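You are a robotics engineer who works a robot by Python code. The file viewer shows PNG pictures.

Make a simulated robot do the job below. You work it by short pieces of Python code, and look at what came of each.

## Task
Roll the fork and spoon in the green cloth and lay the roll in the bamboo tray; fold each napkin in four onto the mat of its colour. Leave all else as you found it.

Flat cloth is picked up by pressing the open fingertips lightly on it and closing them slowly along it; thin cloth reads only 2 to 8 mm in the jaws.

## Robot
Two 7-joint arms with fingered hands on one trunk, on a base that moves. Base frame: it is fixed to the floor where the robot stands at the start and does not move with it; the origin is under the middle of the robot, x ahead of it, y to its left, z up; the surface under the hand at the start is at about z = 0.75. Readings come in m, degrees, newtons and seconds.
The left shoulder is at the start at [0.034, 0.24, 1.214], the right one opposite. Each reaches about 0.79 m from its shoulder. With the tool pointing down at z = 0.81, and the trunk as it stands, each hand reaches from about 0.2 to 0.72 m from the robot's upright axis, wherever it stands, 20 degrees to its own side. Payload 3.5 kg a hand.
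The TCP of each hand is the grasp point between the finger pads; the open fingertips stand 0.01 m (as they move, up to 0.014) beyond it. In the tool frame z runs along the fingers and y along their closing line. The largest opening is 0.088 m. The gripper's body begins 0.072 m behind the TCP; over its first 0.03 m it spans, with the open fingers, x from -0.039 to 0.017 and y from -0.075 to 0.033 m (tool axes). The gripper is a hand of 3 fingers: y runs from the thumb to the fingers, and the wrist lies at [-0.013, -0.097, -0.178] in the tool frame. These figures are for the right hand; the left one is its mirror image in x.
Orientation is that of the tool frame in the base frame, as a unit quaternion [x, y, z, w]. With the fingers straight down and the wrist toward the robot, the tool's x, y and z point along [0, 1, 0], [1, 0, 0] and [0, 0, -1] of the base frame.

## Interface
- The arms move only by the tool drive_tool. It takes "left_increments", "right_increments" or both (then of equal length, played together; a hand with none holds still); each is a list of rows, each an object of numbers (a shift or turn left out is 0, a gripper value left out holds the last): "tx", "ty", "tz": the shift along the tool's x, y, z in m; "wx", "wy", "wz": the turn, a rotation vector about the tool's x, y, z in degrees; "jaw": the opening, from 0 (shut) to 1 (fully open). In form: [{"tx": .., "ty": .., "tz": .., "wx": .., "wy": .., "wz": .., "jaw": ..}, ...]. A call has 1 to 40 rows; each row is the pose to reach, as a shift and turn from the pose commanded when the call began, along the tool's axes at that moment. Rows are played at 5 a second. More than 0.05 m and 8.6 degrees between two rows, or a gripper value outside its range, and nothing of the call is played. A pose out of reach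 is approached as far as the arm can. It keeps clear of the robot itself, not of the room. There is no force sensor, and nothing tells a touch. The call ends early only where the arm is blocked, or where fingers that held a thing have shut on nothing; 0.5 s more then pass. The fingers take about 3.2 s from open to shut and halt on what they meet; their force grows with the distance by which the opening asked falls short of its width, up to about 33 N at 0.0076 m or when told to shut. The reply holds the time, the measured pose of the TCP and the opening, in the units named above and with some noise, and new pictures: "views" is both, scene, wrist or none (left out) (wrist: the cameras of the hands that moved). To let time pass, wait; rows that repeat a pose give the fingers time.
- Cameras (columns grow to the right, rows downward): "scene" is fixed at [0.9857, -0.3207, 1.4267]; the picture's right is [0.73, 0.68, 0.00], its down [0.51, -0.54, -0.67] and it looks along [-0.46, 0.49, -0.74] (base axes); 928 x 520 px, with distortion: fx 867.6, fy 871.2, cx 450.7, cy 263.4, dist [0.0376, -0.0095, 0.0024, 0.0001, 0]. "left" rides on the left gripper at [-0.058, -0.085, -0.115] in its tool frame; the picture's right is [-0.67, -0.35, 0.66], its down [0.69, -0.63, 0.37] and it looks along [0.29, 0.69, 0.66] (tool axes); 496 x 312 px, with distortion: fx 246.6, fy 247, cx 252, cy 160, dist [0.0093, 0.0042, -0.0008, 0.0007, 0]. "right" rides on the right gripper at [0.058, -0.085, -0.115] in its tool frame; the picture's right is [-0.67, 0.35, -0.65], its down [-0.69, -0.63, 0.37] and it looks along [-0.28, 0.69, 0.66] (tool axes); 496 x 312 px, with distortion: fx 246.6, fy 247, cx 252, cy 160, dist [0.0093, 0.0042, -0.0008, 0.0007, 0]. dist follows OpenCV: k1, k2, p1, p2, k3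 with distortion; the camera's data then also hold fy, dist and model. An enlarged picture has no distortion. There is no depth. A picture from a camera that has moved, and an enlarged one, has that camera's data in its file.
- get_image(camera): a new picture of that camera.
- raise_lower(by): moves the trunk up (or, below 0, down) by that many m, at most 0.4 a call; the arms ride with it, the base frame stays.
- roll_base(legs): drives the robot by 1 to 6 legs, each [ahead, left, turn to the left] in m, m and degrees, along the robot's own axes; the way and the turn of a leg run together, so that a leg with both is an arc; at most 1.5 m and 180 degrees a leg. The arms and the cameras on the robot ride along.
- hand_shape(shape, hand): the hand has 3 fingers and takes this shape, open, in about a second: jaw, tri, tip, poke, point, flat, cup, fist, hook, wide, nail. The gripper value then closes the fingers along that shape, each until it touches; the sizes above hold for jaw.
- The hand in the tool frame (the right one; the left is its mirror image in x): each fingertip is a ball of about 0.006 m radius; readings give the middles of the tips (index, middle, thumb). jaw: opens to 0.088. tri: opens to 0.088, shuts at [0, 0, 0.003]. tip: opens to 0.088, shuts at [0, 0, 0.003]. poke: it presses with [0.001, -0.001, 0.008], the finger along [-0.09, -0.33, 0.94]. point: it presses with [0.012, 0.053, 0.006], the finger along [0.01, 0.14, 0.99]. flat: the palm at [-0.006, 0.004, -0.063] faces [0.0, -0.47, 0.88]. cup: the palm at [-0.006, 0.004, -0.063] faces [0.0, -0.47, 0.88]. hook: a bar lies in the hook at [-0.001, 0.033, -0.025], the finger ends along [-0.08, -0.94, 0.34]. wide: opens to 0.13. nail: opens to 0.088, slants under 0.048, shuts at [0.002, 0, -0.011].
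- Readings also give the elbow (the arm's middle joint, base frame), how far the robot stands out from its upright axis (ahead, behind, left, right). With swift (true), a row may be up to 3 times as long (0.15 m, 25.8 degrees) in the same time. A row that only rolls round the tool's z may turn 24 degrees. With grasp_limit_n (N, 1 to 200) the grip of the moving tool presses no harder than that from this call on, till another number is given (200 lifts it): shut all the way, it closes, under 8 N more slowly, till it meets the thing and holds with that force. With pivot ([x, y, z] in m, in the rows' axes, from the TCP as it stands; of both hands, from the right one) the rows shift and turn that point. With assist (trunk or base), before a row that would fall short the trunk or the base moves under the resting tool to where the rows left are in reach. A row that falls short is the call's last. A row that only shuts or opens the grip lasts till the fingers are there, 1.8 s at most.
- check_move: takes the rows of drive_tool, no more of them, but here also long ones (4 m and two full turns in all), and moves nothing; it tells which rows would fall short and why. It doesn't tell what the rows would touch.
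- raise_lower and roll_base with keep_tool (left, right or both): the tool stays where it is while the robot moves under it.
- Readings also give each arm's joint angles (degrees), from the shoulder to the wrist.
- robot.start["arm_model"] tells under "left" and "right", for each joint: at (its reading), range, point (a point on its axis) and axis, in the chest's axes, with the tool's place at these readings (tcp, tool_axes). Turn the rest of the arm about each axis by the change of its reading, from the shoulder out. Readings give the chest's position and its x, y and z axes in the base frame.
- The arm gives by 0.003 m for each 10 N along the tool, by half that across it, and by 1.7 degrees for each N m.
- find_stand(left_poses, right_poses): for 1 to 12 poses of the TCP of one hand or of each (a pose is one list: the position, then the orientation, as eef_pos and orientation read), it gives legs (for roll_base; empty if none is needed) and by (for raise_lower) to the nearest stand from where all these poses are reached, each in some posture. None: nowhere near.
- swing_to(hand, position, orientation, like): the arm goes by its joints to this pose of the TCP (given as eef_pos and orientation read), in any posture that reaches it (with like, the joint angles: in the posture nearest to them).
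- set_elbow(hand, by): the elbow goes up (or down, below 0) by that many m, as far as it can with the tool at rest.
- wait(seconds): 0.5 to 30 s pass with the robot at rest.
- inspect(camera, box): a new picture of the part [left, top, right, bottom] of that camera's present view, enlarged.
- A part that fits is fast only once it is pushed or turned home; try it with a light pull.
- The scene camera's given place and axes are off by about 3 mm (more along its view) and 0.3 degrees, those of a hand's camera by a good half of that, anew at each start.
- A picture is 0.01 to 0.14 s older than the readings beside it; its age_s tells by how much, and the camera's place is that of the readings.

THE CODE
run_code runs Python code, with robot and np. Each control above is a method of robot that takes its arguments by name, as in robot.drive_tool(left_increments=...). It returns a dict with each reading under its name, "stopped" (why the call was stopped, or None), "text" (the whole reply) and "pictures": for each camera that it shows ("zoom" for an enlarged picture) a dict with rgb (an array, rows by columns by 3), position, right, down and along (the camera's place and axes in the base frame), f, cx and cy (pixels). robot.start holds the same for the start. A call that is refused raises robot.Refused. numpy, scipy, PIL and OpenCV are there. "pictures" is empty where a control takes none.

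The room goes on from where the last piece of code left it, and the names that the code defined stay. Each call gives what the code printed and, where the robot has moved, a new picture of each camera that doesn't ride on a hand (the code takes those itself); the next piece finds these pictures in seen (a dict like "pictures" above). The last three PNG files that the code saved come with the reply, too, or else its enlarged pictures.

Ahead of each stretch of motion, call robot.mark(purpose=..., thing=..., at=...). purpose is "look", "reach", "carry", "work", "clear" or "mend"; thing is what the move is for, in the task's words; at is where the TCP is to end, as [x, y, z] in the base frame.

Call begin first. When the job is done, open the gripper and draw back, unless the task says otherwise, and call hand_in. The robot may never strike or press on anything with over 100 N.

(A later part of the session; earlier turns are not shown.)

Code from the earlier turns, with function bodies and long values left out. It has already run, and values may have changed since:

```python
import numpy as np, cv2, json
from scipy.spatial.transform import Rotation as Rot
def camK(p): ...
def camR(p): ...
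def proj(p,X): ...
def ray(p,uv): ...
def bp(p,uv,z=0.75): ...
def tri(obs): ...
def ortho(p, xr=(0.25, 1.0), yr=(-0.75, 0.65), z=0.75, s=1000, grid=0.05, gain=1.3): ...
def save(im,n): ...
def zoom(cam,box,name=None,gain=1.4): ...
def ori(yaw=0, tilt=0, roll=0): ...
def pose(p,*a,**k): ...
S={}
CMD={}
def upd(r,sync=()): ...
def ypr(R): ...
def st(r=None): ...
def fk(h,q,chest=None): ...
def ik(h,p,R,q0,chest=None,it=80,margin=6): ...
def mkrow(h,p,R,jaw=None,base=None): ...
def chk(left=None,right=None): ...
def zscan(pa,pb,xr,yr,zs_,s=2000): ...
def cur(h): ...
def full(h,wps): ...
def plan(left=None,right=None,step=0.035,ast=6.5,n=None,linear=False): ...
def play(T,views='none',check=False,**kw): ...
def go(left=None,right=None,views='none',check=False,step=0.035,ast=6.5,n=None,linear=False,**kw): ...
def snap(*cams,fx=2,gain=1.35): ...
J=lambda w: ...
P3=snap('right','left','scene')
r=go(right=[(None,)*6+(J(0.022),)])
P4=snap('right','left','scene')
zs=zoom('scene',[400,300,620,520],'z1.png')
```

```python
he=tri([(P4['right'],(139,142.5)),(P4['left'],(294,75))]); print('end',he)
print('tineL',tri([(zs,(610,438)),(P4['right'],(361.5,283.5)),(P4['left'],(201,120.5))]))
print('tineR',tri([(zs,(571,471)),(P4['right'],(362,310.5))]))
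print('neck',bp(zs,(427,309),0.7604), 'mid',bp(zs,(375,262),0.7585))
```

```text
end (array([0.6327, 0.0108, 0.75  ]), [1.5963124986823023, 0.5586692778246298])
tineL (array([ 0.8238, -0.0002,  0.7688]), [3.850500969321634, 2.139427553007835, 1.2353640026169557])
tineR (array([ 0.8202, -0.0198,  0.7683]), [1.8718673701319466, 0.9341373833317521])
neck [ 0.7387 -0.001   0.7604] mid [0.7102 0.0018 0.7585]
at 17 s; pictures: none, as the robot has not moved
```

```python
robot.mark(purpose='mend',thing='fork',at=[0.731,0.0,0.7622])
r=go(right=[(0.731,0.0002,0.7622,83.6)],step=0.012)
r=go(right=[(None,)*6+(0,)],grasp_limit_n=6); st(r); print(S['right_fingertips'])
robot.mark(purpose='carry',thing='fork',at=[0.55,0.10,0.762])
r=go(right=[(0.728,0.001,0.785)],step=0.008); st(r); print(S['right_fingertips'])
P5=snap('right','left','scene')
zs=zoom('scene',[400,300,620,520],'z1.png')
```

```text
left [0.61   0.2501 0.8708] ytr [-64.8   0.1  -0.1] w 0.0294 err mm [ 0.5 -0.1 -0.6] elb [0.376, 0.51, 0.93] q [41.3, 53.1, -11.4, 111.3, 106.8, -98.7, 13.0]
right [0.7283 0.0013 0.7607] ytr [82.9  0.4 -0.1] w 0.0013 err mm [-2.7  1.1 -1.5] elb [0.444, -0.141, 0.989] q [81.2, 8.1, -15.2, 21.9, 89.8, -89.5, -51.4]
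t 20.3 base [0.0825, 0.084, -5.8] chest [0.1261, 0.0817, 1.0827] trunk [-0.164, 0.291]
[[0.0052, 0.0033, 0.0036], [-0.0095, 0.0041, 0.0017], [-0.0001, -0.0065, 0.0019]]
left [0.6101 0.2502 0.8707] ytr [-64.8   0.1  -0.1] w 0.0294 err mm [ 0.6  0.  -0.7] elb [0.376, 0.51, 0.93] q [41.3, 53.1, -11.4, 111.3, 106.8, -98.7, 13.0]
right [0.7243 0.0019 0.7845] ytr [82.9  0.4 -0.1] w 0.0 err mm [-3.7  0.9 -0.5] elb [0.439, -0.156, 0.974] q [77.8, 9.9, -15.3, 34.0, 90.8, -95.6, -41.8]
t 21.4 base [0.0825, 0.084, -5.8] chest [0.1261, 0.0817, 1.0827] trunk [-0.164, 0.291]
[[0.0052, 0.0033, 0.0036], [-0.0091, 0.0018, 0.0031], [-0.0004, -0.006, 0.0025]]
at 21 s; pictures: scene, right.png, left.png, z1.png
```

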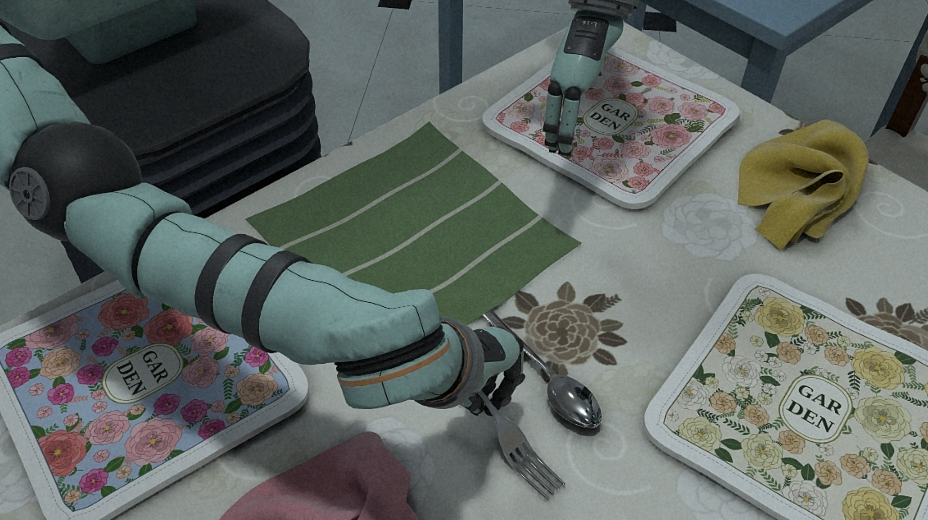

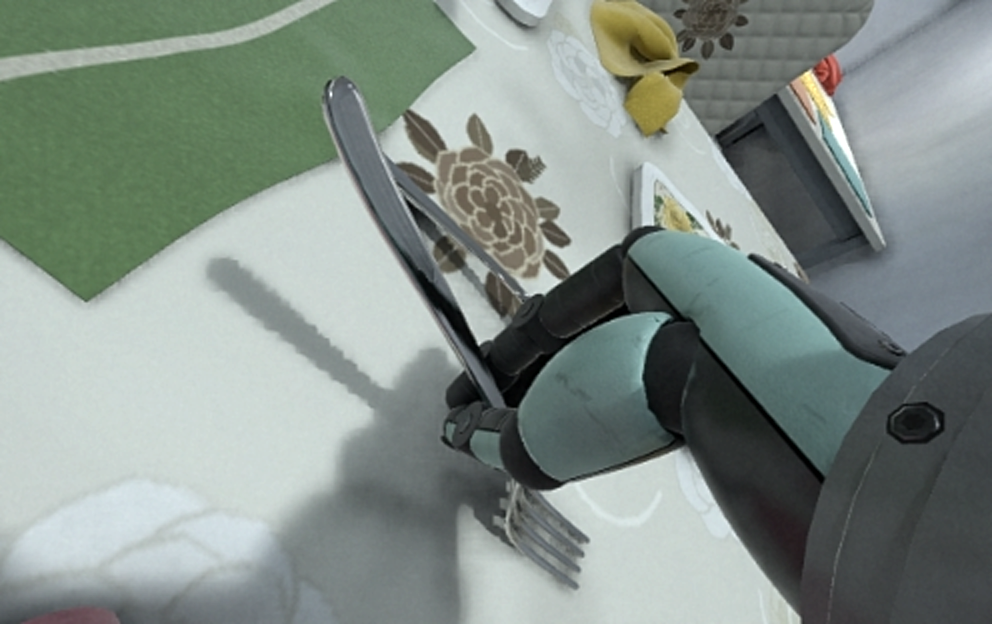

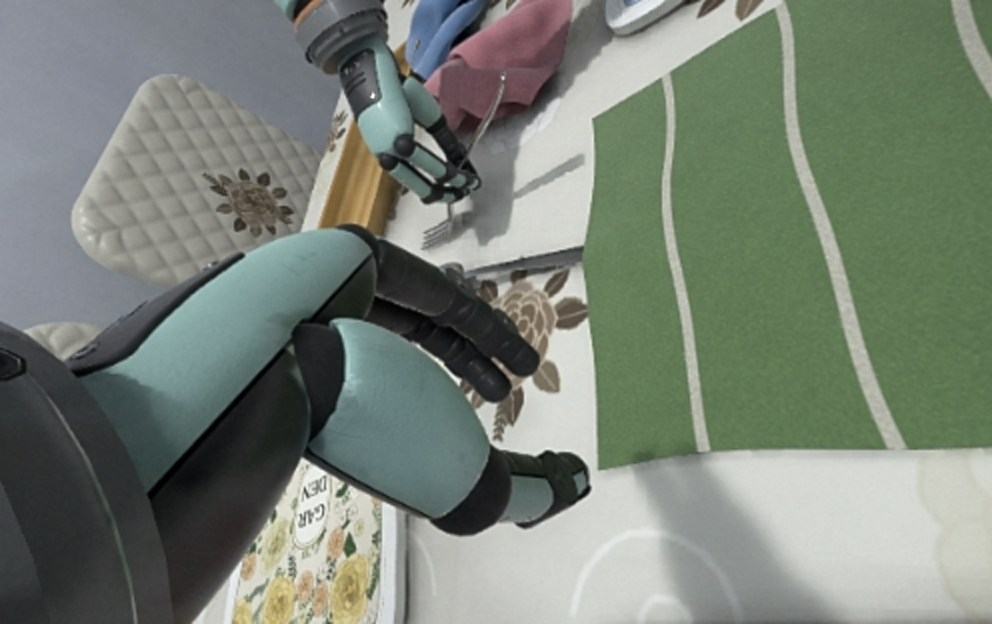

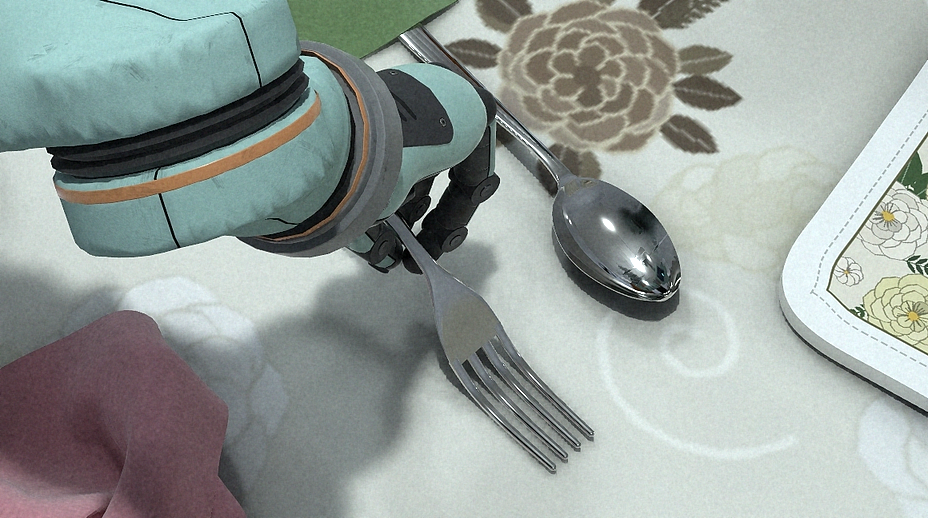

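```python
def sync(*hs):
    for h in hs: CMD[h]=(np.array(S[h+'_eef_pos'],float),Rot.from_quat(S[h+'_orientation']))
sync('right')
U=lambda a: np.array([np.cos(np.radians(a)),np.sin(np.radians(a))])
a0=-7.0; L=0.07
C0=np.array(S['right_eef_pos'][:2])+L*U(a0)
Ce=np.array([0.5577,0.1125])+L*U(-96.4)
d=Ce-C0; A=np.linalg.solve(np.c_[-U(a0),-U(-96.4)],d); print(A)
rad=A[1]; wps=[]
for f in (0.08,0.5,1.0):
    C=C0-U(a0)*(A[0]-rad)*f; p=C-L*U(a0); wps.append((p[0],p[1],0.785,a0+90))
cen=C+rad*U(a0+90)
for a in np.linspace(a0,-96.4,5)[1:]:
    C=cen-rad*U(a+90); p=C-L*U(a); wps.append((p[0],p[1],0.785,a+90))
print(np.array(wps))
go(right=wps,step=0.018,ast=6,check=True)
robot.mark(purpose='carry',thing='fork',at=[0.558,0.112,0.763])
r=go(right=wps[:3],step=[0.008,0.018,0.018]); st(r)
P6=snap('right','left','scene')
```

```text
[0.2479 0.0195]
[[ 0.7062  0.0041  0.785  83.    ]
 [ 0.6109  0.0158  0.785  83.    ]
 [ 0.4976  0.0297  0.785  83.    ]
 [ 0.4989  0.0579  0.785  60.65  ]
 [ 0.5108  0.0834  0.785  38.3   ]
 [ 0.5315  0.1025  0.785  15.95  ]
 [ 0.5579  0.1123  0.785  -6.4   ]]
every row is in reach | rows 31
left [0.61   0.25   0.8708] ytr [-64.8   0.1  -0.1] w 0.0294 err mm [ 0.5 -0.2 -0.6] elb [0.376, 0.509, 0.93] q [41.4, 53.0, -11.5, 111.1, 106.7, -98.7, 12.9]
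right [0.4968 0.0282 0.7845] ytr [83.3  0.3  0. ] w 0.0 err mm [-0.8 -1.5 -0.5] elb [0.307, -0.244, 0.833] q [40.7, 20.4, -28.2, 112.5, 93.0, -110.1, 5.1]
t 25.7 base [0.0825, 0.084, -5.8] chest [0.1252, 0.0815, 1.0827] trunk [-0.164, 0.291]
at 26 s; pictures: scene, right.png, left.png
```

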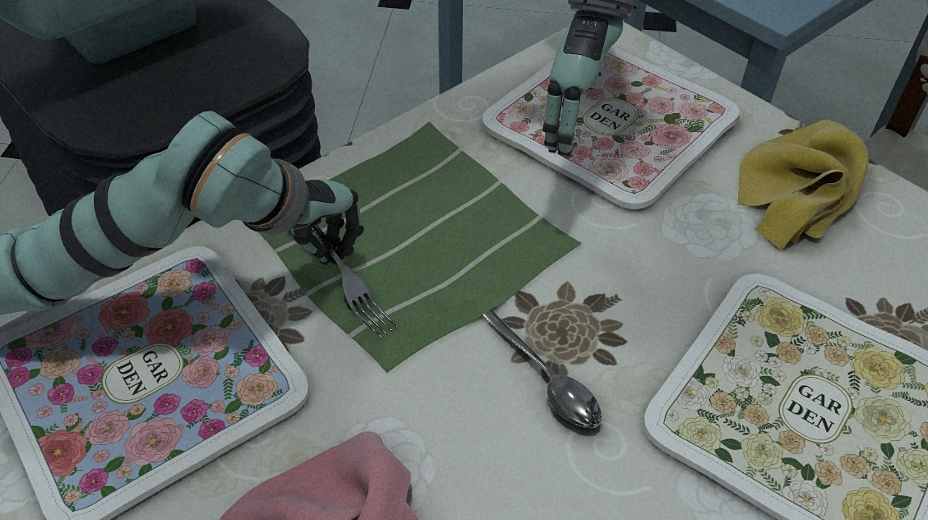

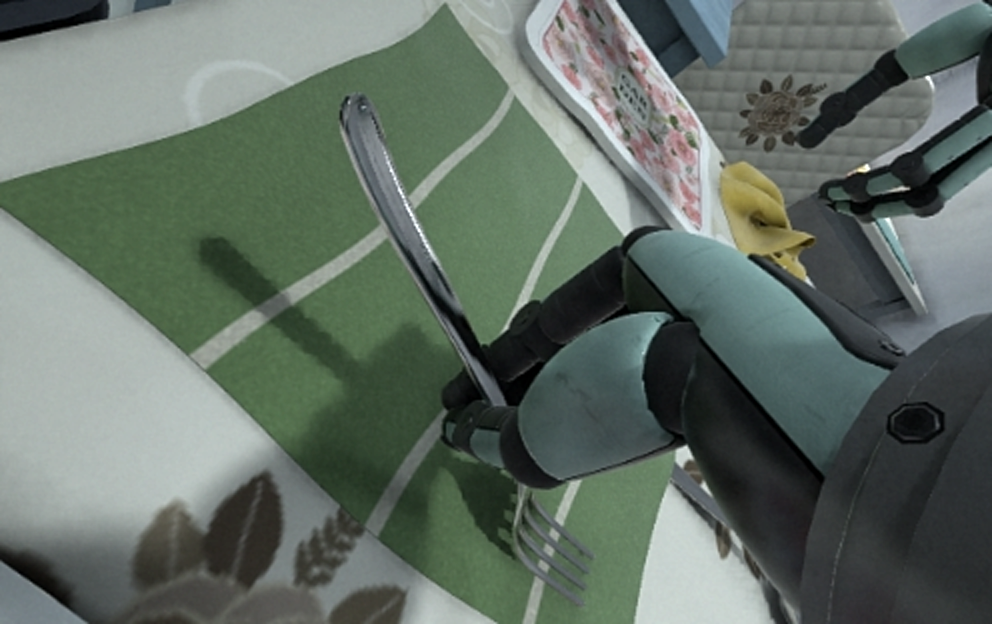

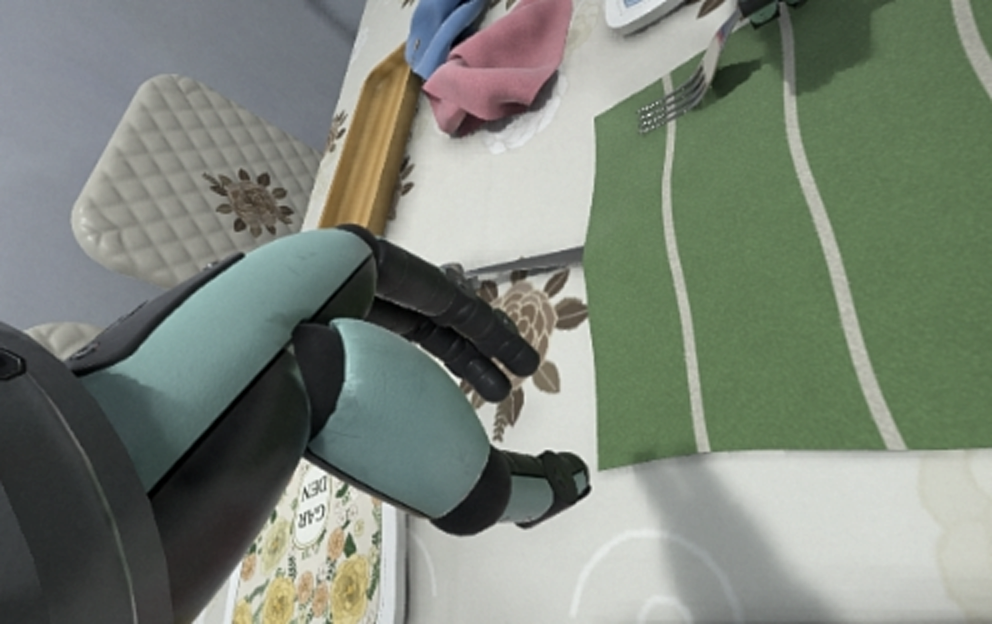

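```python
def edge_x(y): return 0.329+0.1*y
def clear_pt(p,rad):
    dx=max(0,(edge_x(p[1])-p[0])*0.995); dz=max(0,p[2]-0.76); dy=max(0,p[1]-0.62)
    return np.sqrt(dx*dx+dz*dz+dy*dy)-rad
def predict(T,chest=None,q0=None,verbose=True):
    out={}
    for h,t in T.items():
        q=np.array(S[h+'_joint angles'] if q0 is None else q0[h]); worst=(9,None); emax=0; qs=[]
        for i,w in enumerate(t):
            q,e=ik(h,w[:3],ori(*w[3:6]),q,chest); emax=max(emax,e); qs.append(q)
            pts=fk(h,q,chest)[2]
            c=min([clear_pt(pts[3],0.056)]+[clear_pt(pts[3]+(pts[5]-pts[3])*f,0.045) for f in(0.25,0.5,0.75,1)])
            if c<worst[0]: worst=(c,i,pts[3])
        qs=np.array(qs)
        if verbose: print(h,'min clear %.3f row %d'%worst[:2],'elb',worst[2].round(3),'ikerr %.4f'%emax,'elbow angle %.0f..%.0f'%(qs[:,3].min(),qs[:,3].max()),'qend',q.round(0),'elb end',pts[3].round(3))
        out[h]=q
    return out
w2=wps[3:]+[(0.5579,0.1123,0.7635,-6.4)]
T=plan(right=w2,step=[0.018]*4+[0.008],ast=6); predict(T)
```

```text
right min clear -0.003 row 6 elb [ 0.286 -0.182  0.807] ikerr 0.0002 elbow angle 97..118 qend [  38.  -11.  -37.   97.   18. -119.   84.] elb end [ 0.282 -0.079  0.817]
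at 26 s; pictures: none, as the robot has not moved
```

```python
robot.mark(purpose='carry',thing='fork',at=[0.558,0.112,0.7635])
r=upd(robot.set_elbow(hand='right',by=0.07)); st(r)
T=plan(right=w2,step=[0.018]*4+[0.008],ast=6); predict(T); play(T,check=True)
```

```text
left [0.61   0.2498 0.8708] ytr [-64.8   0.1  -0.1] w 0.0294 err mm [ 0.5 -0.4 -0.6] elb [0.376, 0.509, 0.93] q [41.4, 53.0, -11.4, 111.1, 106.7, -98.7, 12.9]
right [0.4968 0.0285 0.7845] ytr [83.3  0.1 -0.1] w 0.0 err mm [-0.8 -1.2 -0.5] elb [0.351, -0.312, 0.907] q [54.0, 38.1, -47.6, 113.2, 93.1, -82.4, 4.0]
t 26.8 base [0.0825, 0.084, -5.8] chest [0.1254, 0.0813, 1.0827] trunk [-0.164, 0.291]
right min clear 0.032 row 18 elb [ 0.35  -0.138  0.848] ikerr 0.0002 elbow angle 97..119 qend [  52.    3.  -51.   97.   43. -126.  109.] elb end [ 0.35  -0.138  0.848]
every row is in reach | rows 19
at 27 s; pictures: scene
```

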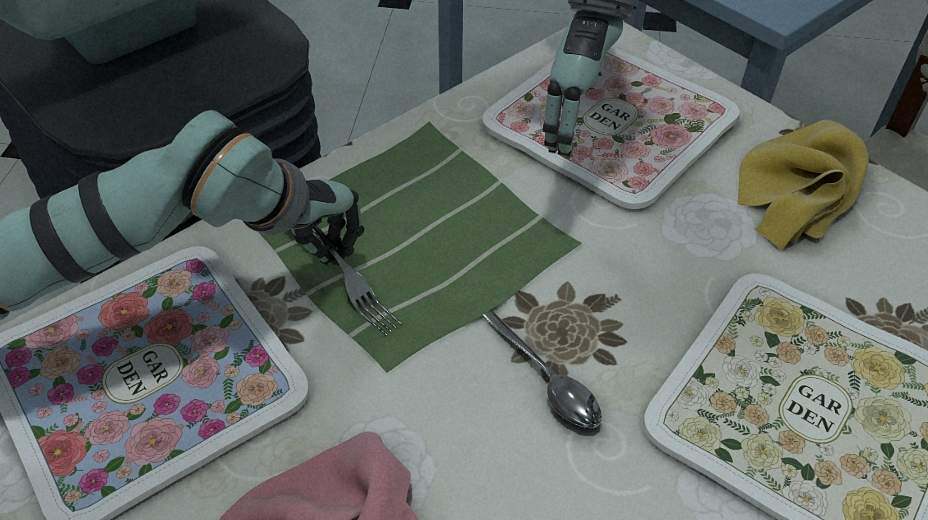

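```python
w2=wps[3:6]+[(0.5579,0.1123,0.778,-6.4)]
r=go(right=w2,step=0.016,ast=5.5); st(r)
P7=snap('right','left','scene')
save(np.hstack([ortho(P7[c],(0.45,0.70),(-0.05,0.28),0.755,2000,0.02) for c in('scene','right')]),'o.png')
```

```text
left [0.6101 0.2503 0.8707] ytr [-64.8   0.1  -0.1] w 0.0294 err mm [ 0.6  0.1 -0.7] elb [0.376, 0.509, 0.93] q [41.5, 53.0, -11.5, 111.1, 106.7, -98.7, 13.0]
right [0.5575 0.1112 0.7775] ytr [-6.2  0.5 -0.5] w 0.0 err mm [-0.4 -1.1 -0.5] elb [0.354, -0.139, 0.855] q [53.9, 3.6, -51.0, 99.4, 46.6, -130.0, 111.7]
t 31.3 base [0.0825, 0.084, -5.8] chest [0.1254, 0.0824, 1.0827] trunk [-0.164, 0.291]
at 31 s; pictures: scene, right.png, left.png, o.png
```

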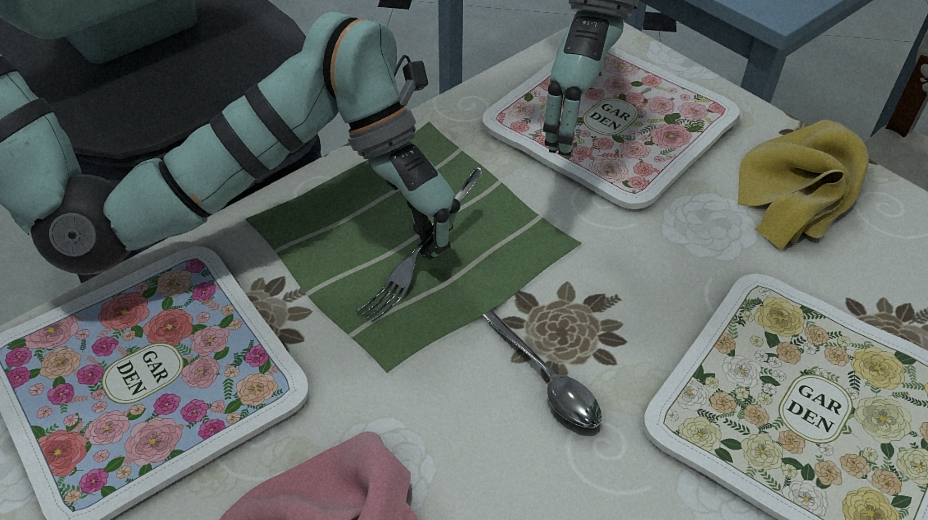

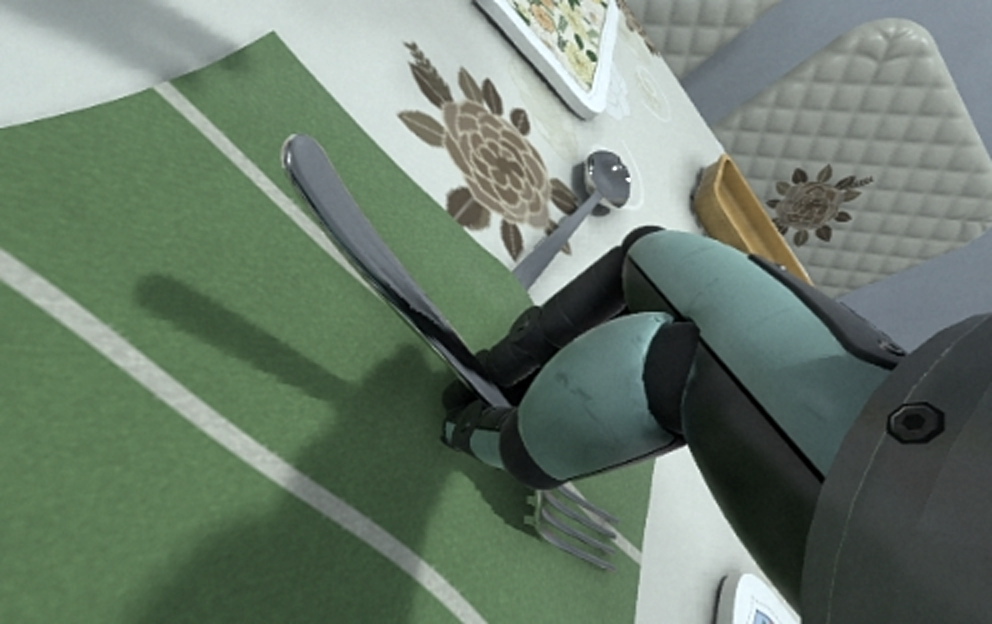

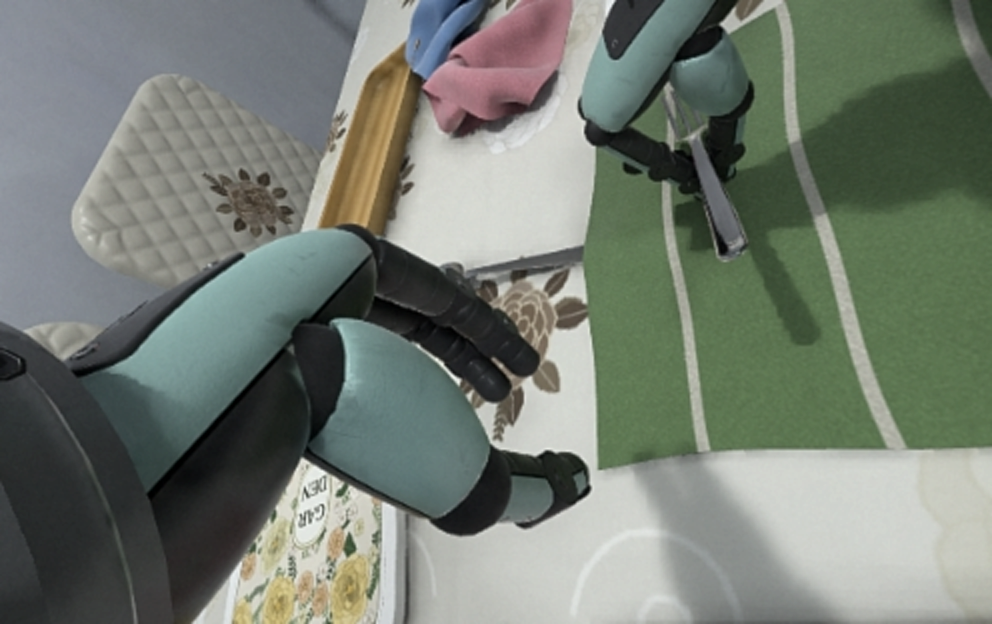

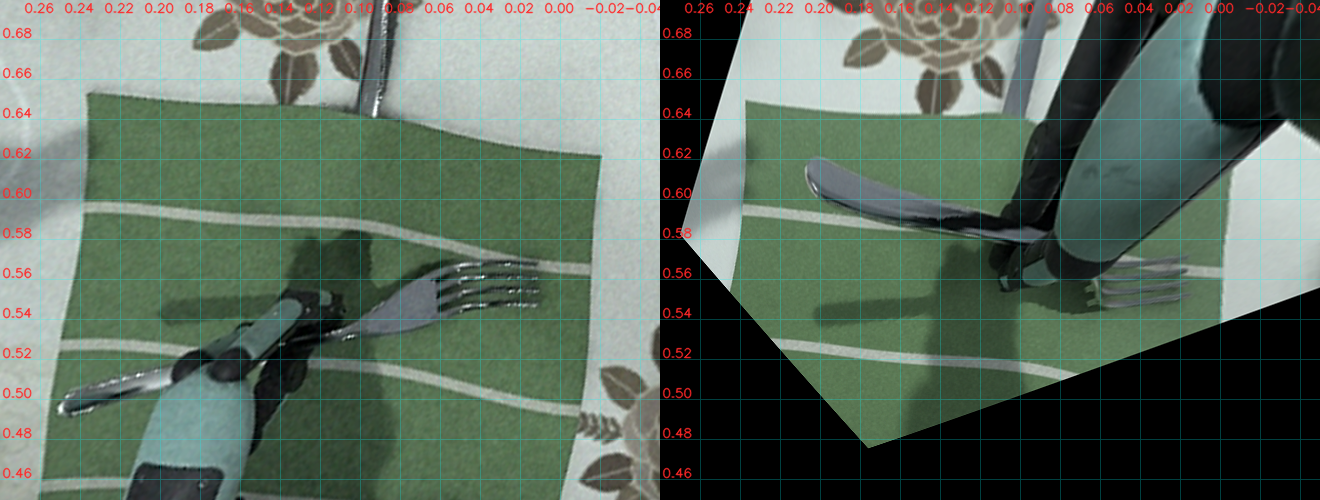

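```python
r=go(right=[(0.555,0.113,0.772,-17),(0.555,0.113,0.7625,-18)],step=0.005,ast=4)
robot.mark(purpose='clear',thing='fork',at=[0.54,0.0,0.83])
r=go(right=[(None,)*6+(J(0.02),)]); st(r)
P8=snap('right','left','scene')
save(np.hstack([ortho(P8[c],(0.45,0.70),(-0.05,0.28),0.755,2000,0.02) for c in('scene','right')]),'o.png')
```

```text
left [0.61   0.2502 0.8707] ytr [-64.8   0.1  -0.1] w 0.0294 err mm [ 0.5  0.  -0.7] elb [0.376, 0.509, 0.93] q [41.5, 52.9, -11.5, 111.1, 106.7, -98.7, 13.0]
right [0.5543 0.1119 0.7622] ytr [-17.6   0.3  -0.4] w 0.0201 err mm [-0.7 -1.1 -0.3] elb [0.348, -0.121, 0.852] q [53.1, 0.0, -51.8, 94.5, 46.4, -136.9, 125.4]
t 34.1 base [0.0825, 0.084, -5.8] chest [0.1252, 0.0822, 1.0828] trunk [-0.164, 0.291]
at 34 s; pictures: scene, right.png, left.png, o.png
```

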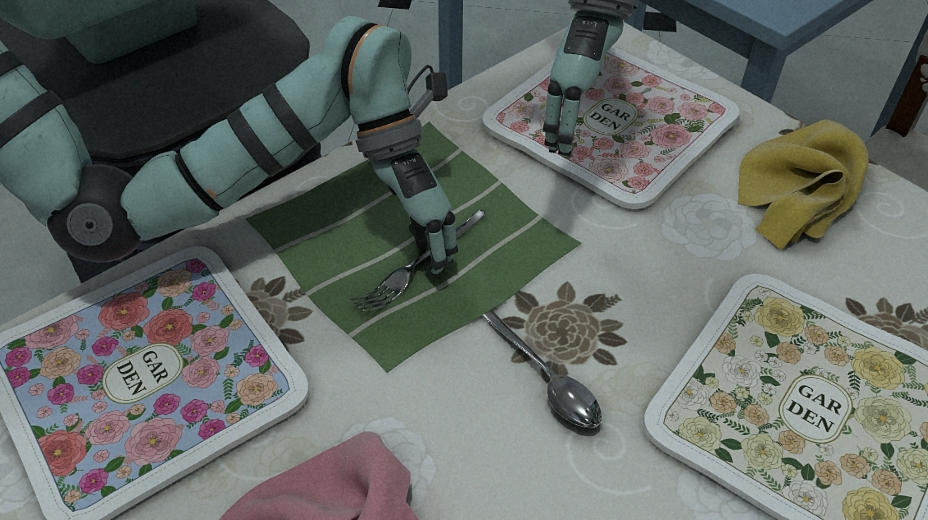

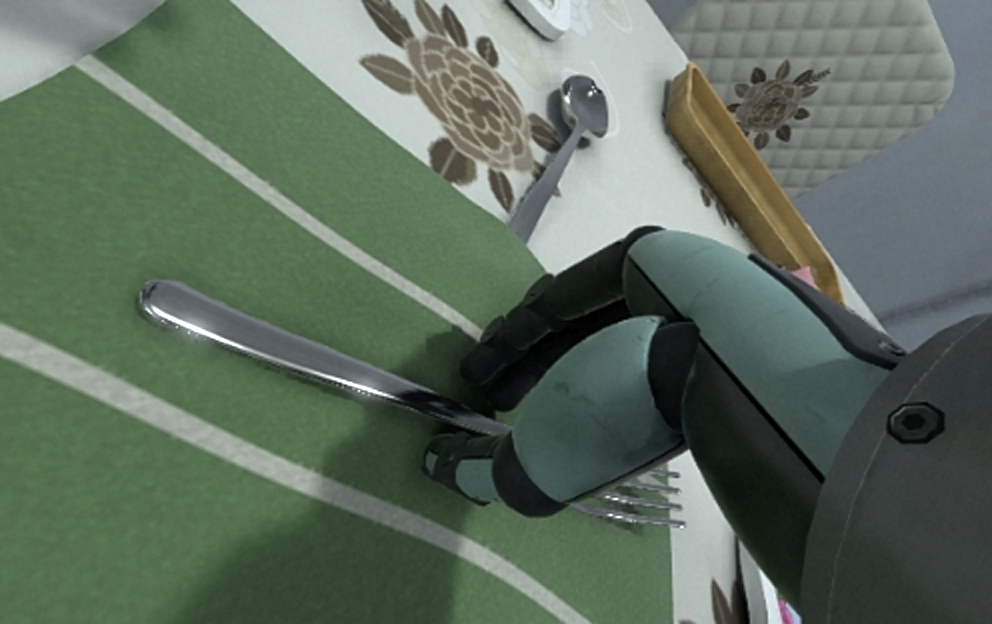

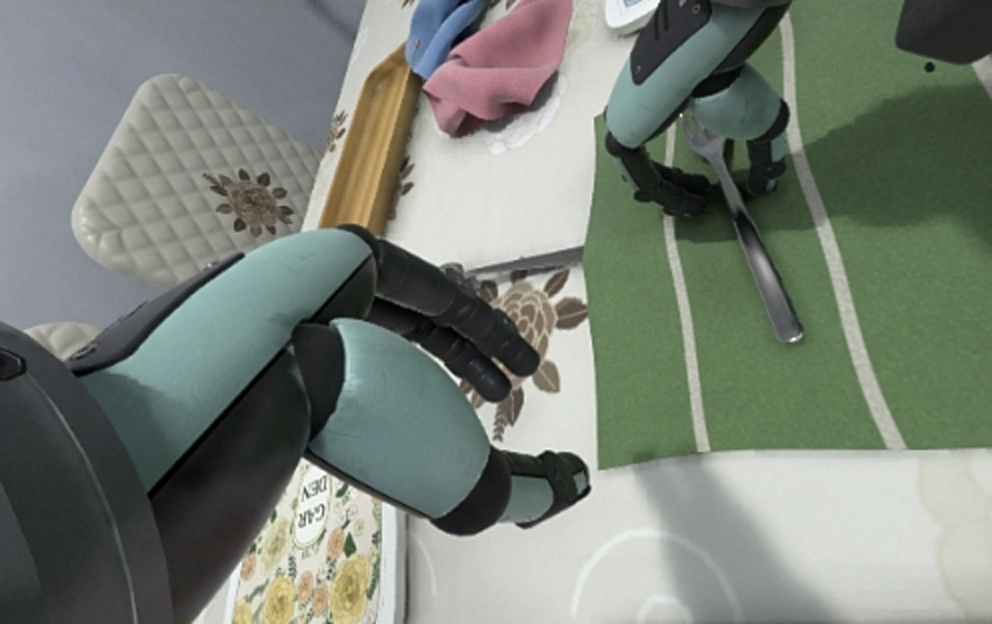

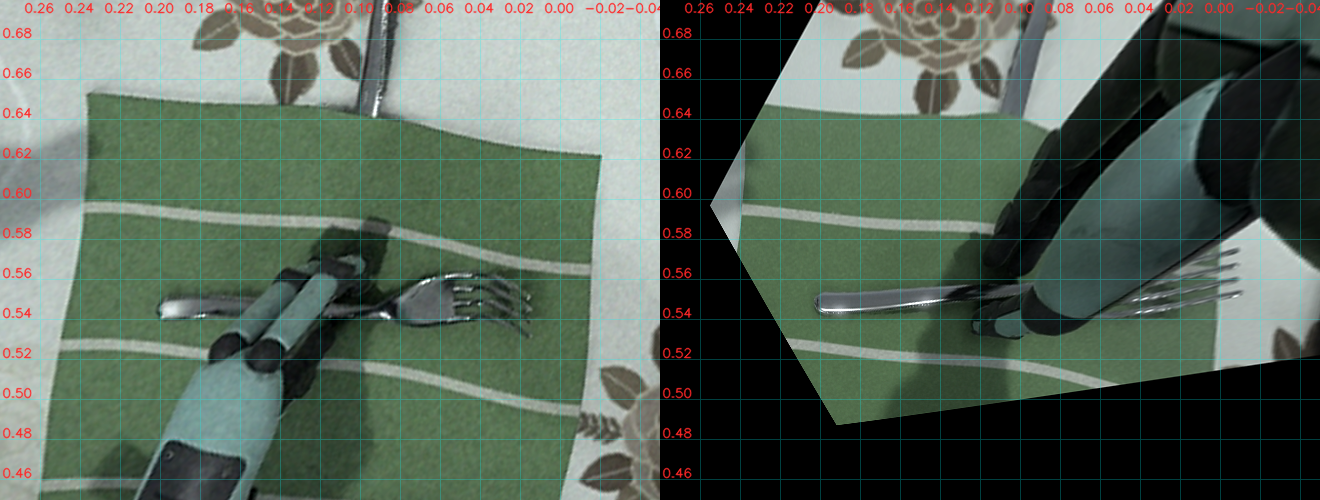

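```python
robot.mark(purpose='work',thing='fork',at=[0.524,0.098,0.763])
r=go(right=[(0.549,0.099,0.7632,-6.4),(0.524,0.099,0.7632,-6.4)],step=0.007,ast=4)
robot.mark(purpose='reach',thing='spoon',at=[0.717,0.082,0.763])
Rw=[(0.529,0.099,0.785,-6.4),(0.53,0.04,0.83,10,0,0,J(0.04)),(0.54,-0.04,0.84,20)]
Lw=[(0.615,0.245,0.868,-68),(0.67,0.17,0.845,-88),(0.712,0.088,0.805,-101.5,0,0,J(0.024))]
T=plan(Lw,Rw,step=[0.012,0.03,0.03]); predict(T); play(T,check=True)
```

```text
left min clear 0.109 row 3 elb [0.414 0.468 0.925] ikerr 0.0002 elbow angle 48..110 qend [  73.   20.  -24.   48.  107. -105.  -37.] elb end [0.485 0.304 0.96 ]
right min clear 0.029 row 0 elb [ 0.347 -0.157  0.845] ikerr 0.0003 elbow angle 107..127 qend [  47.   35.  -34.  127.   71. -115.   77.] elb end [ 0.331 -0.305  0.88 ]
every row is in reach | rows 10
at 36 s; pictures: scene
```

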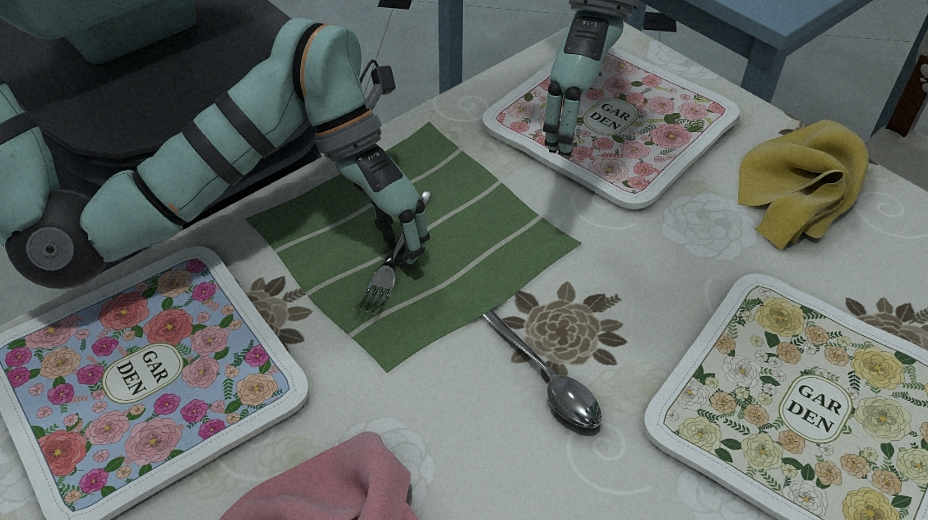

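```python
P9=snap('right','left','scene')
save(np.hstack([ortho(P9[c],(0.43,0.68),(-0.05,0.28),0.755,2000,0.02) for c in('scene','left')]),'o.png'); st()
```

```text
left [0.6101 0.2502 0.8708] ytr [-64.8   0.1  -0.1] w 0.0294 err mm [ 0.6  0.  -0.6] elb [0.376, 0.509, 0.93] q [41.5, 53.0, -11.5, 111.1, 106.7, -98.7, 13.0]
right [0.5234 0.0982 0.7623] ytr [-6.2  0.4 -0.6] w 0.0201 err mm [-0.6 -0.8 -0.9] elb [0.342, -0.161, 0.843] q [50.6, 7.3, -55.8, 106.5, 49.2, -133.9, 118.5]
t 36.1 base [0.0825, 0.084, -5.8] chest [0.1253, 0.0821, 1.0826] trunk [-0.164, 0.291]
at 36 s; pictures: right.png, left.png, o.png
```

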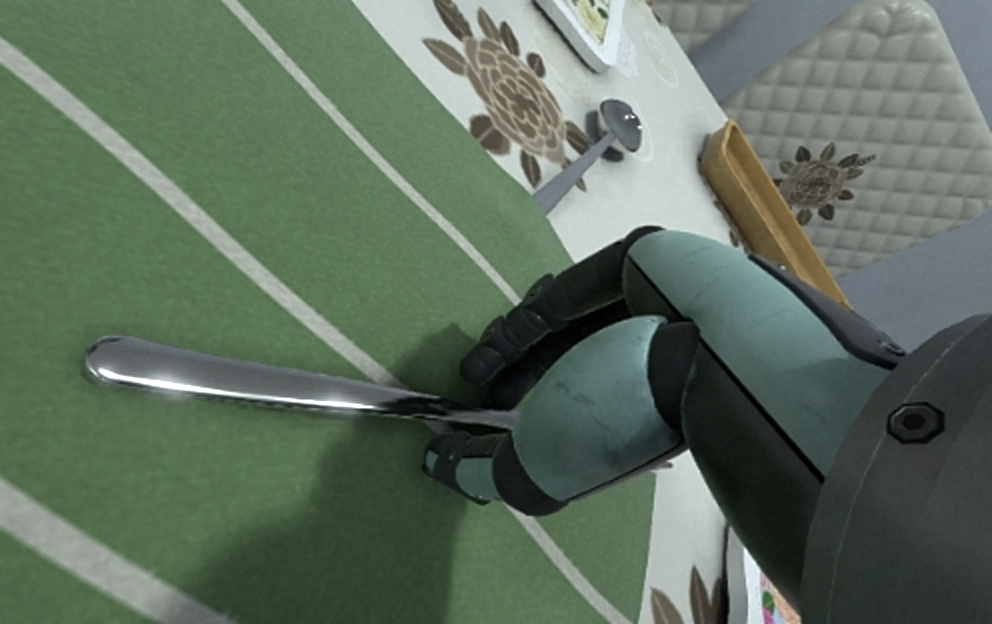

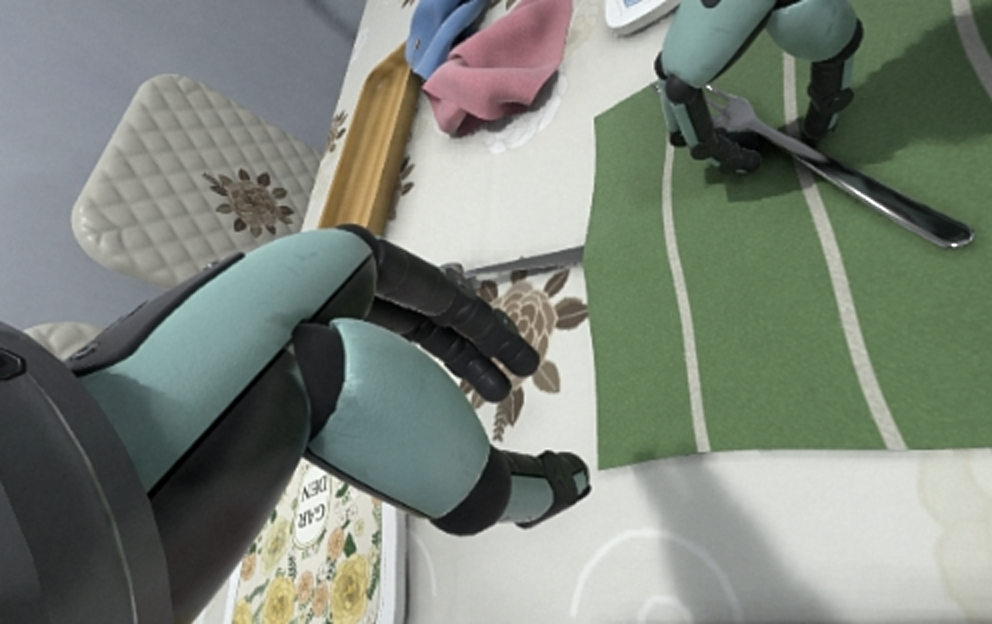

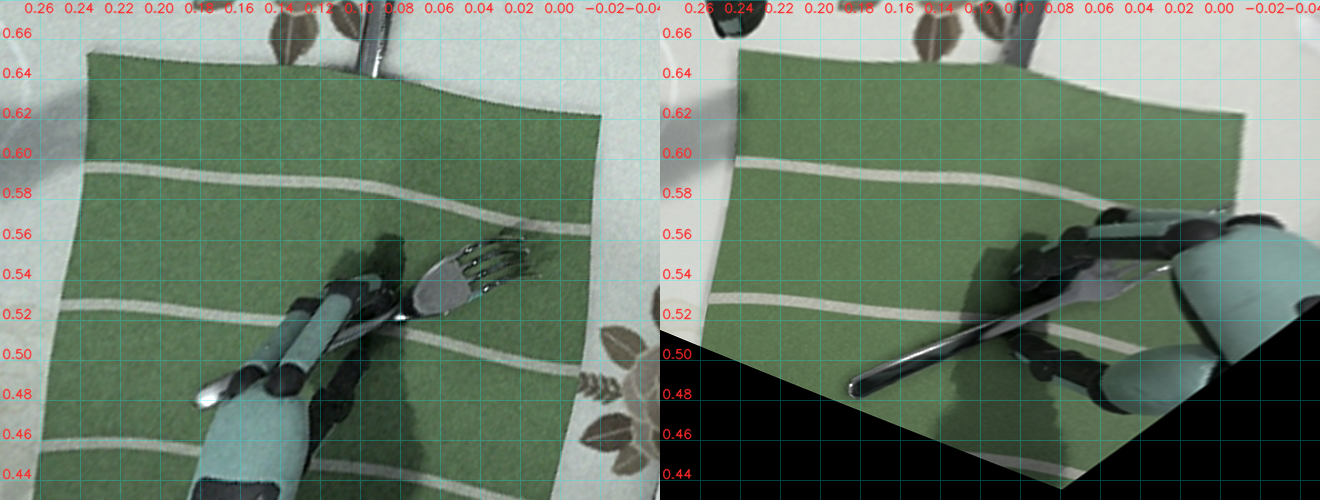

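```python
robot.mark(purpose='mend',thing='fork',at=[0.548,0.128,0.7625])
r=go(right=[(0.513,0.122,0.7628,-3),(0.548,0.128,0.7628,0)],step=0.008)
robot.mark(purpose='reach',thing='spoon',at=[0.717,0.082,0.763])
Rw=[(0.544,0.126,0.787,0),(0.54,0.05,0.83,10,0,0,J(0.04)),(0.55,-0.04,0.84,20)]
Lw=[(0.615,0.245,0.868,-68),(0.67,0.17,0.845,-88),(0.712,0.088,0.805,-101.5,0,0,J(0.024))]
T=plan(Lw,Rw,step=[0.012,0.03,0.03]); predict(T); r=play(T); st(r)
P9=snap('right','left','scene')
save(np.hstack([ortho(P9[c],(0.48,0.83),(-0.05,0.28),0.757,2000,0.02) for c in('scene','left')]),'o.png')
```

```text
left min clear 0.109 row 4 elb [0.414 0.469 0.925] ikerr 0.0002 elbow angle 48..111 qend [  73.   20.  -24.   48.  107. -105.  -37.] elb end [0.485 0.304 0.96 ]
right min clear 0.052 row 3 elb [ 0.373 -0.153  0.868] ikerr 0.0002 elbow angle 100..125 qend [  49.   36.  -35.  125.   71. -112.   76.] elb end [ 0.339 -0.31   0.89 ]
left [0.7119 0.0872 0.8045] ytr [-101.4   -0.2    0.1] w 0.0246 err mm [-0.1 -0.8 -0.5] elb [0.482, 0.306, 0.961] q [72.8, 20.7, -24.7, 49.5, 107.5, -104.8, -36.7]
right [ 0.5494 -0.0418  0.8401] ytr [20.   0.1  0.1] w 0.0386 err mm [-0.6 -1.8  0.1] elb [0.341, -0.322, 0.905] q [51.6, 39.4, -38.1, 125.5, 71.1, -109.5, 78.0]
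t 41.7 base [0.0825, 0.084, -5.8] chest [0.126, 0.0801, 1.0825] trunk [-0.164, 0.291]
at 42 s; pictures: scene, right.png, left.png, o.png
```

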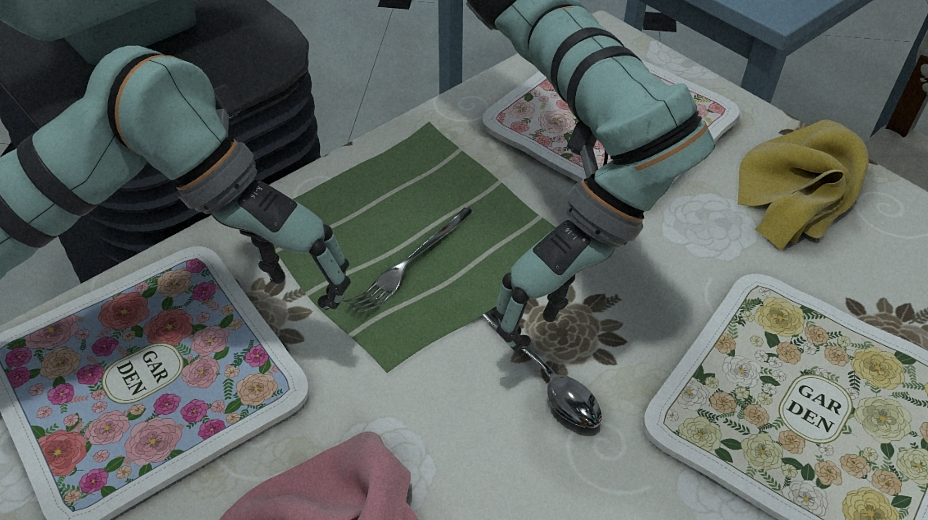

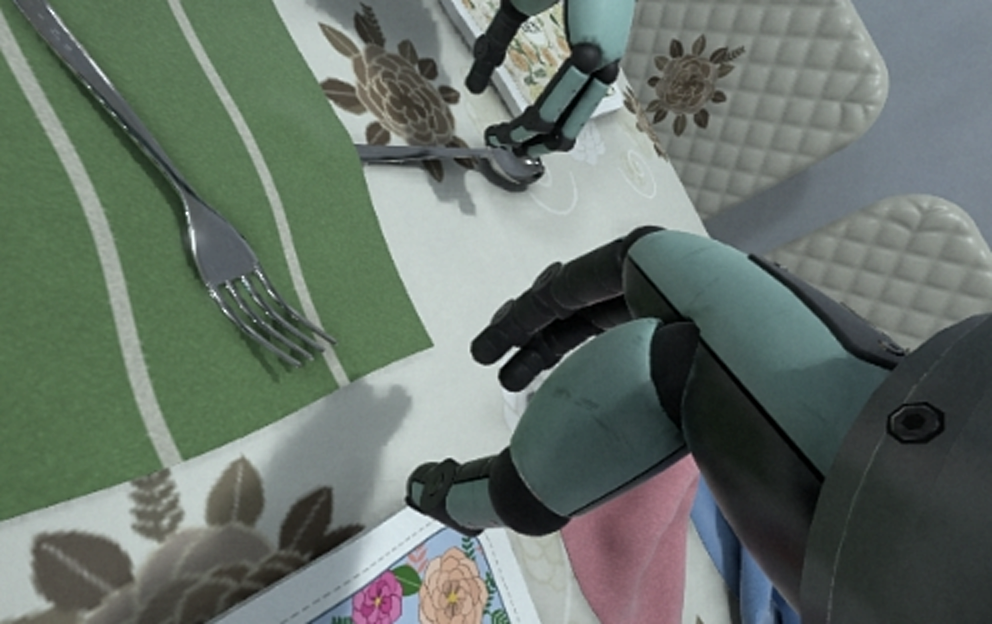

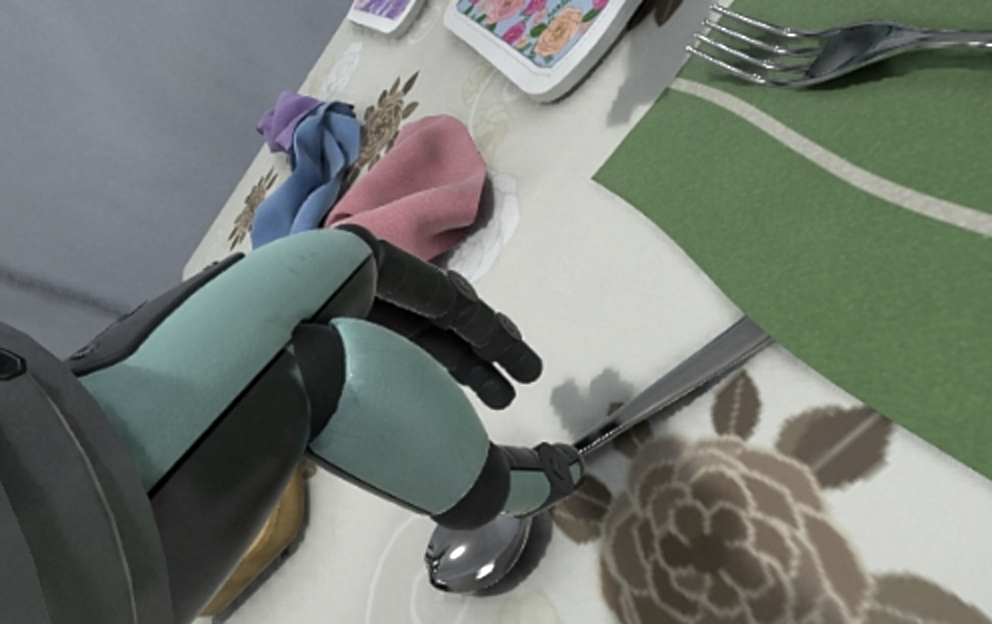

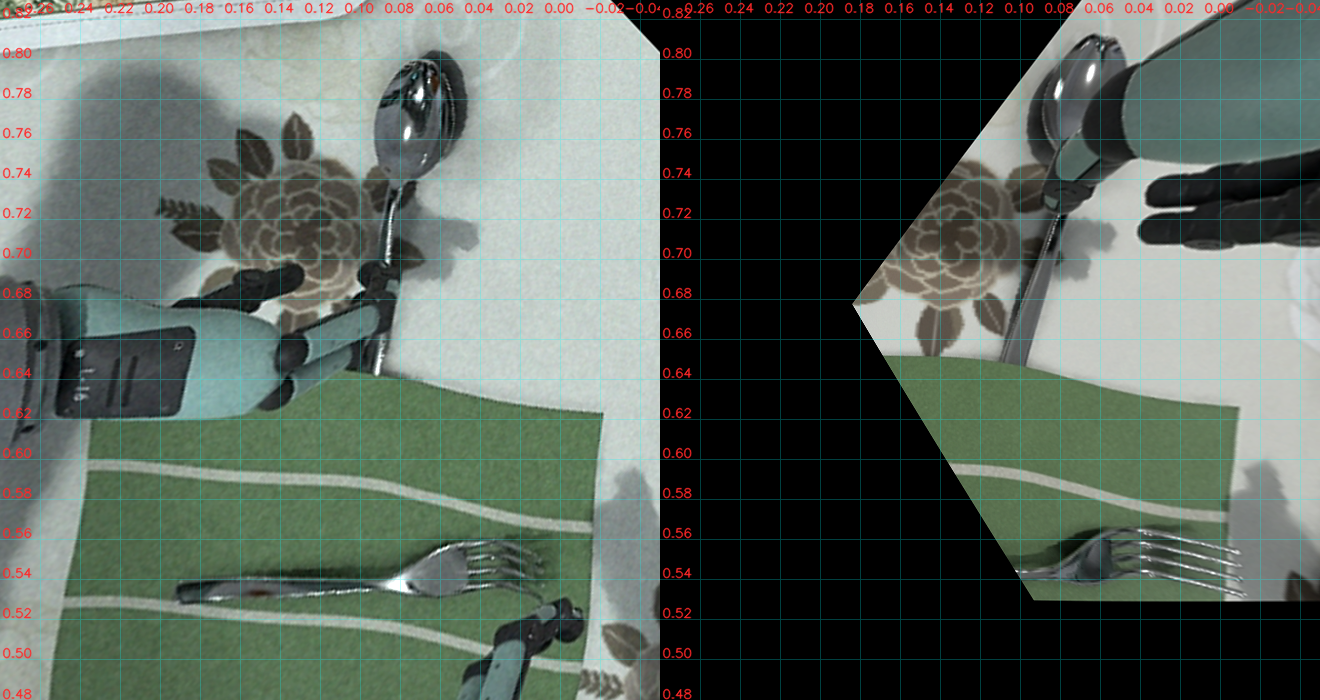

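```python
sync('right')
Lw=[(0.722,0.0815,0.762,-102),(0.730,0.080,0.768),(0.730,0.080,0.781)]
T=plan(Lw,step=0.012); predict(T); play(T,check=True)
r=go(left=[(0.721,0.0822,0.785,-102),(0.722,0.0820,0.762,-102)],step=0.012); st(r)
r=go(left=[(None,)*6+(0,)],grasp_limit_n=6); st(r)
robot.mark(purpose='carry',thing='spoon',at=[0.555,0.135,0.765])
r=go(left=[(0.730,0.0803,0.768),(0.731,0.080,0.781)],step=0.005); st(r)
P10=snap('right','left','scene')
```

```text
left min clear 0.135 row 3 elb [0.487 0.275 0.968] ikerr 0.0003 elbow angle 25..45 qend [  79.   15.  -23.   29.  104. -100.  -51.] elb end [0.493 0.267 0.986]
every row is in reach | rows 7
left [0.722  0.0818 0.7613] ytr [-101.9   -0.2   -0. ] w 0.0248 err mm [ 0.  -0.2 -0.7] elb [0.483, 0.278, 0.968] q [75.6, 15.9, -24.2, 34.1, 103.2, -98.5, -49.8]
right [ 0.5494 -0.0416  0.8401] ytr [20.   0.1  0.1] w 0.0386 err mm [0.  0.2 0. ] elb [0.341, -0.322, 0.905] q [51.6, 39.4, -38.1, 125.5, 71.0, -109.5, 78.0]
t 43.3 base [0.0825, 0.084, -5.8] chest [0.126, 0.0802, 1.0825] trunk [-0.164, 0.291]
left [0.722  0.0818 0.7613] ytr [-101.9   -0.2   -0. ] w 0.0 err mm [ 0.  -0.2 -0.7] elb [0.483, 0.278, 0.968] q [75.6, 15.9, -24.2, 34.1, 103.2, -98.5, -49.8]
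right [ 0.5494 -0.0416  0.8401] ytr [20.   0.1  0.1] w 0.0386 err mm [0.  0.2 0. ] elb [0.342, -0.322, 0.905] q [51.6, 39.4, -38.1, 125.5, 71.1, -109.5, 78.0]
t 44.8 base [0.0825, 0.084, -5.8] chest [0.126, 0.0802, 1.0825] trunk [-0.164, 0.291]
left [0.731 0.08  0.78 ] ytr [-101.9   -0.2   -0. ] w 0.0 err mm [ 0.  0. -1.] elb [0.489, 0.269, 0.986] q [79.3, 15.5, -23.3, 29.7, 103.8, -99.9, -50.4]
right [ 0.5495 -0.0416  0.8401] ytr [20.   0.1  0.1] w 0.0386 err mm [0.1 0.2 0. ] elb [0.341, -0.322, 0.905] q [51.6, 39.4, -38.1, 125.6, 71.1, -109.5, 78.0]
t 46.8 base [0.0825, 0.084, -5.8] chest [0.1261, 0.0801, 1.0825] trunk [-0.164, 0.291]
at 47 s; pictures: scene, right.png, left.png
```

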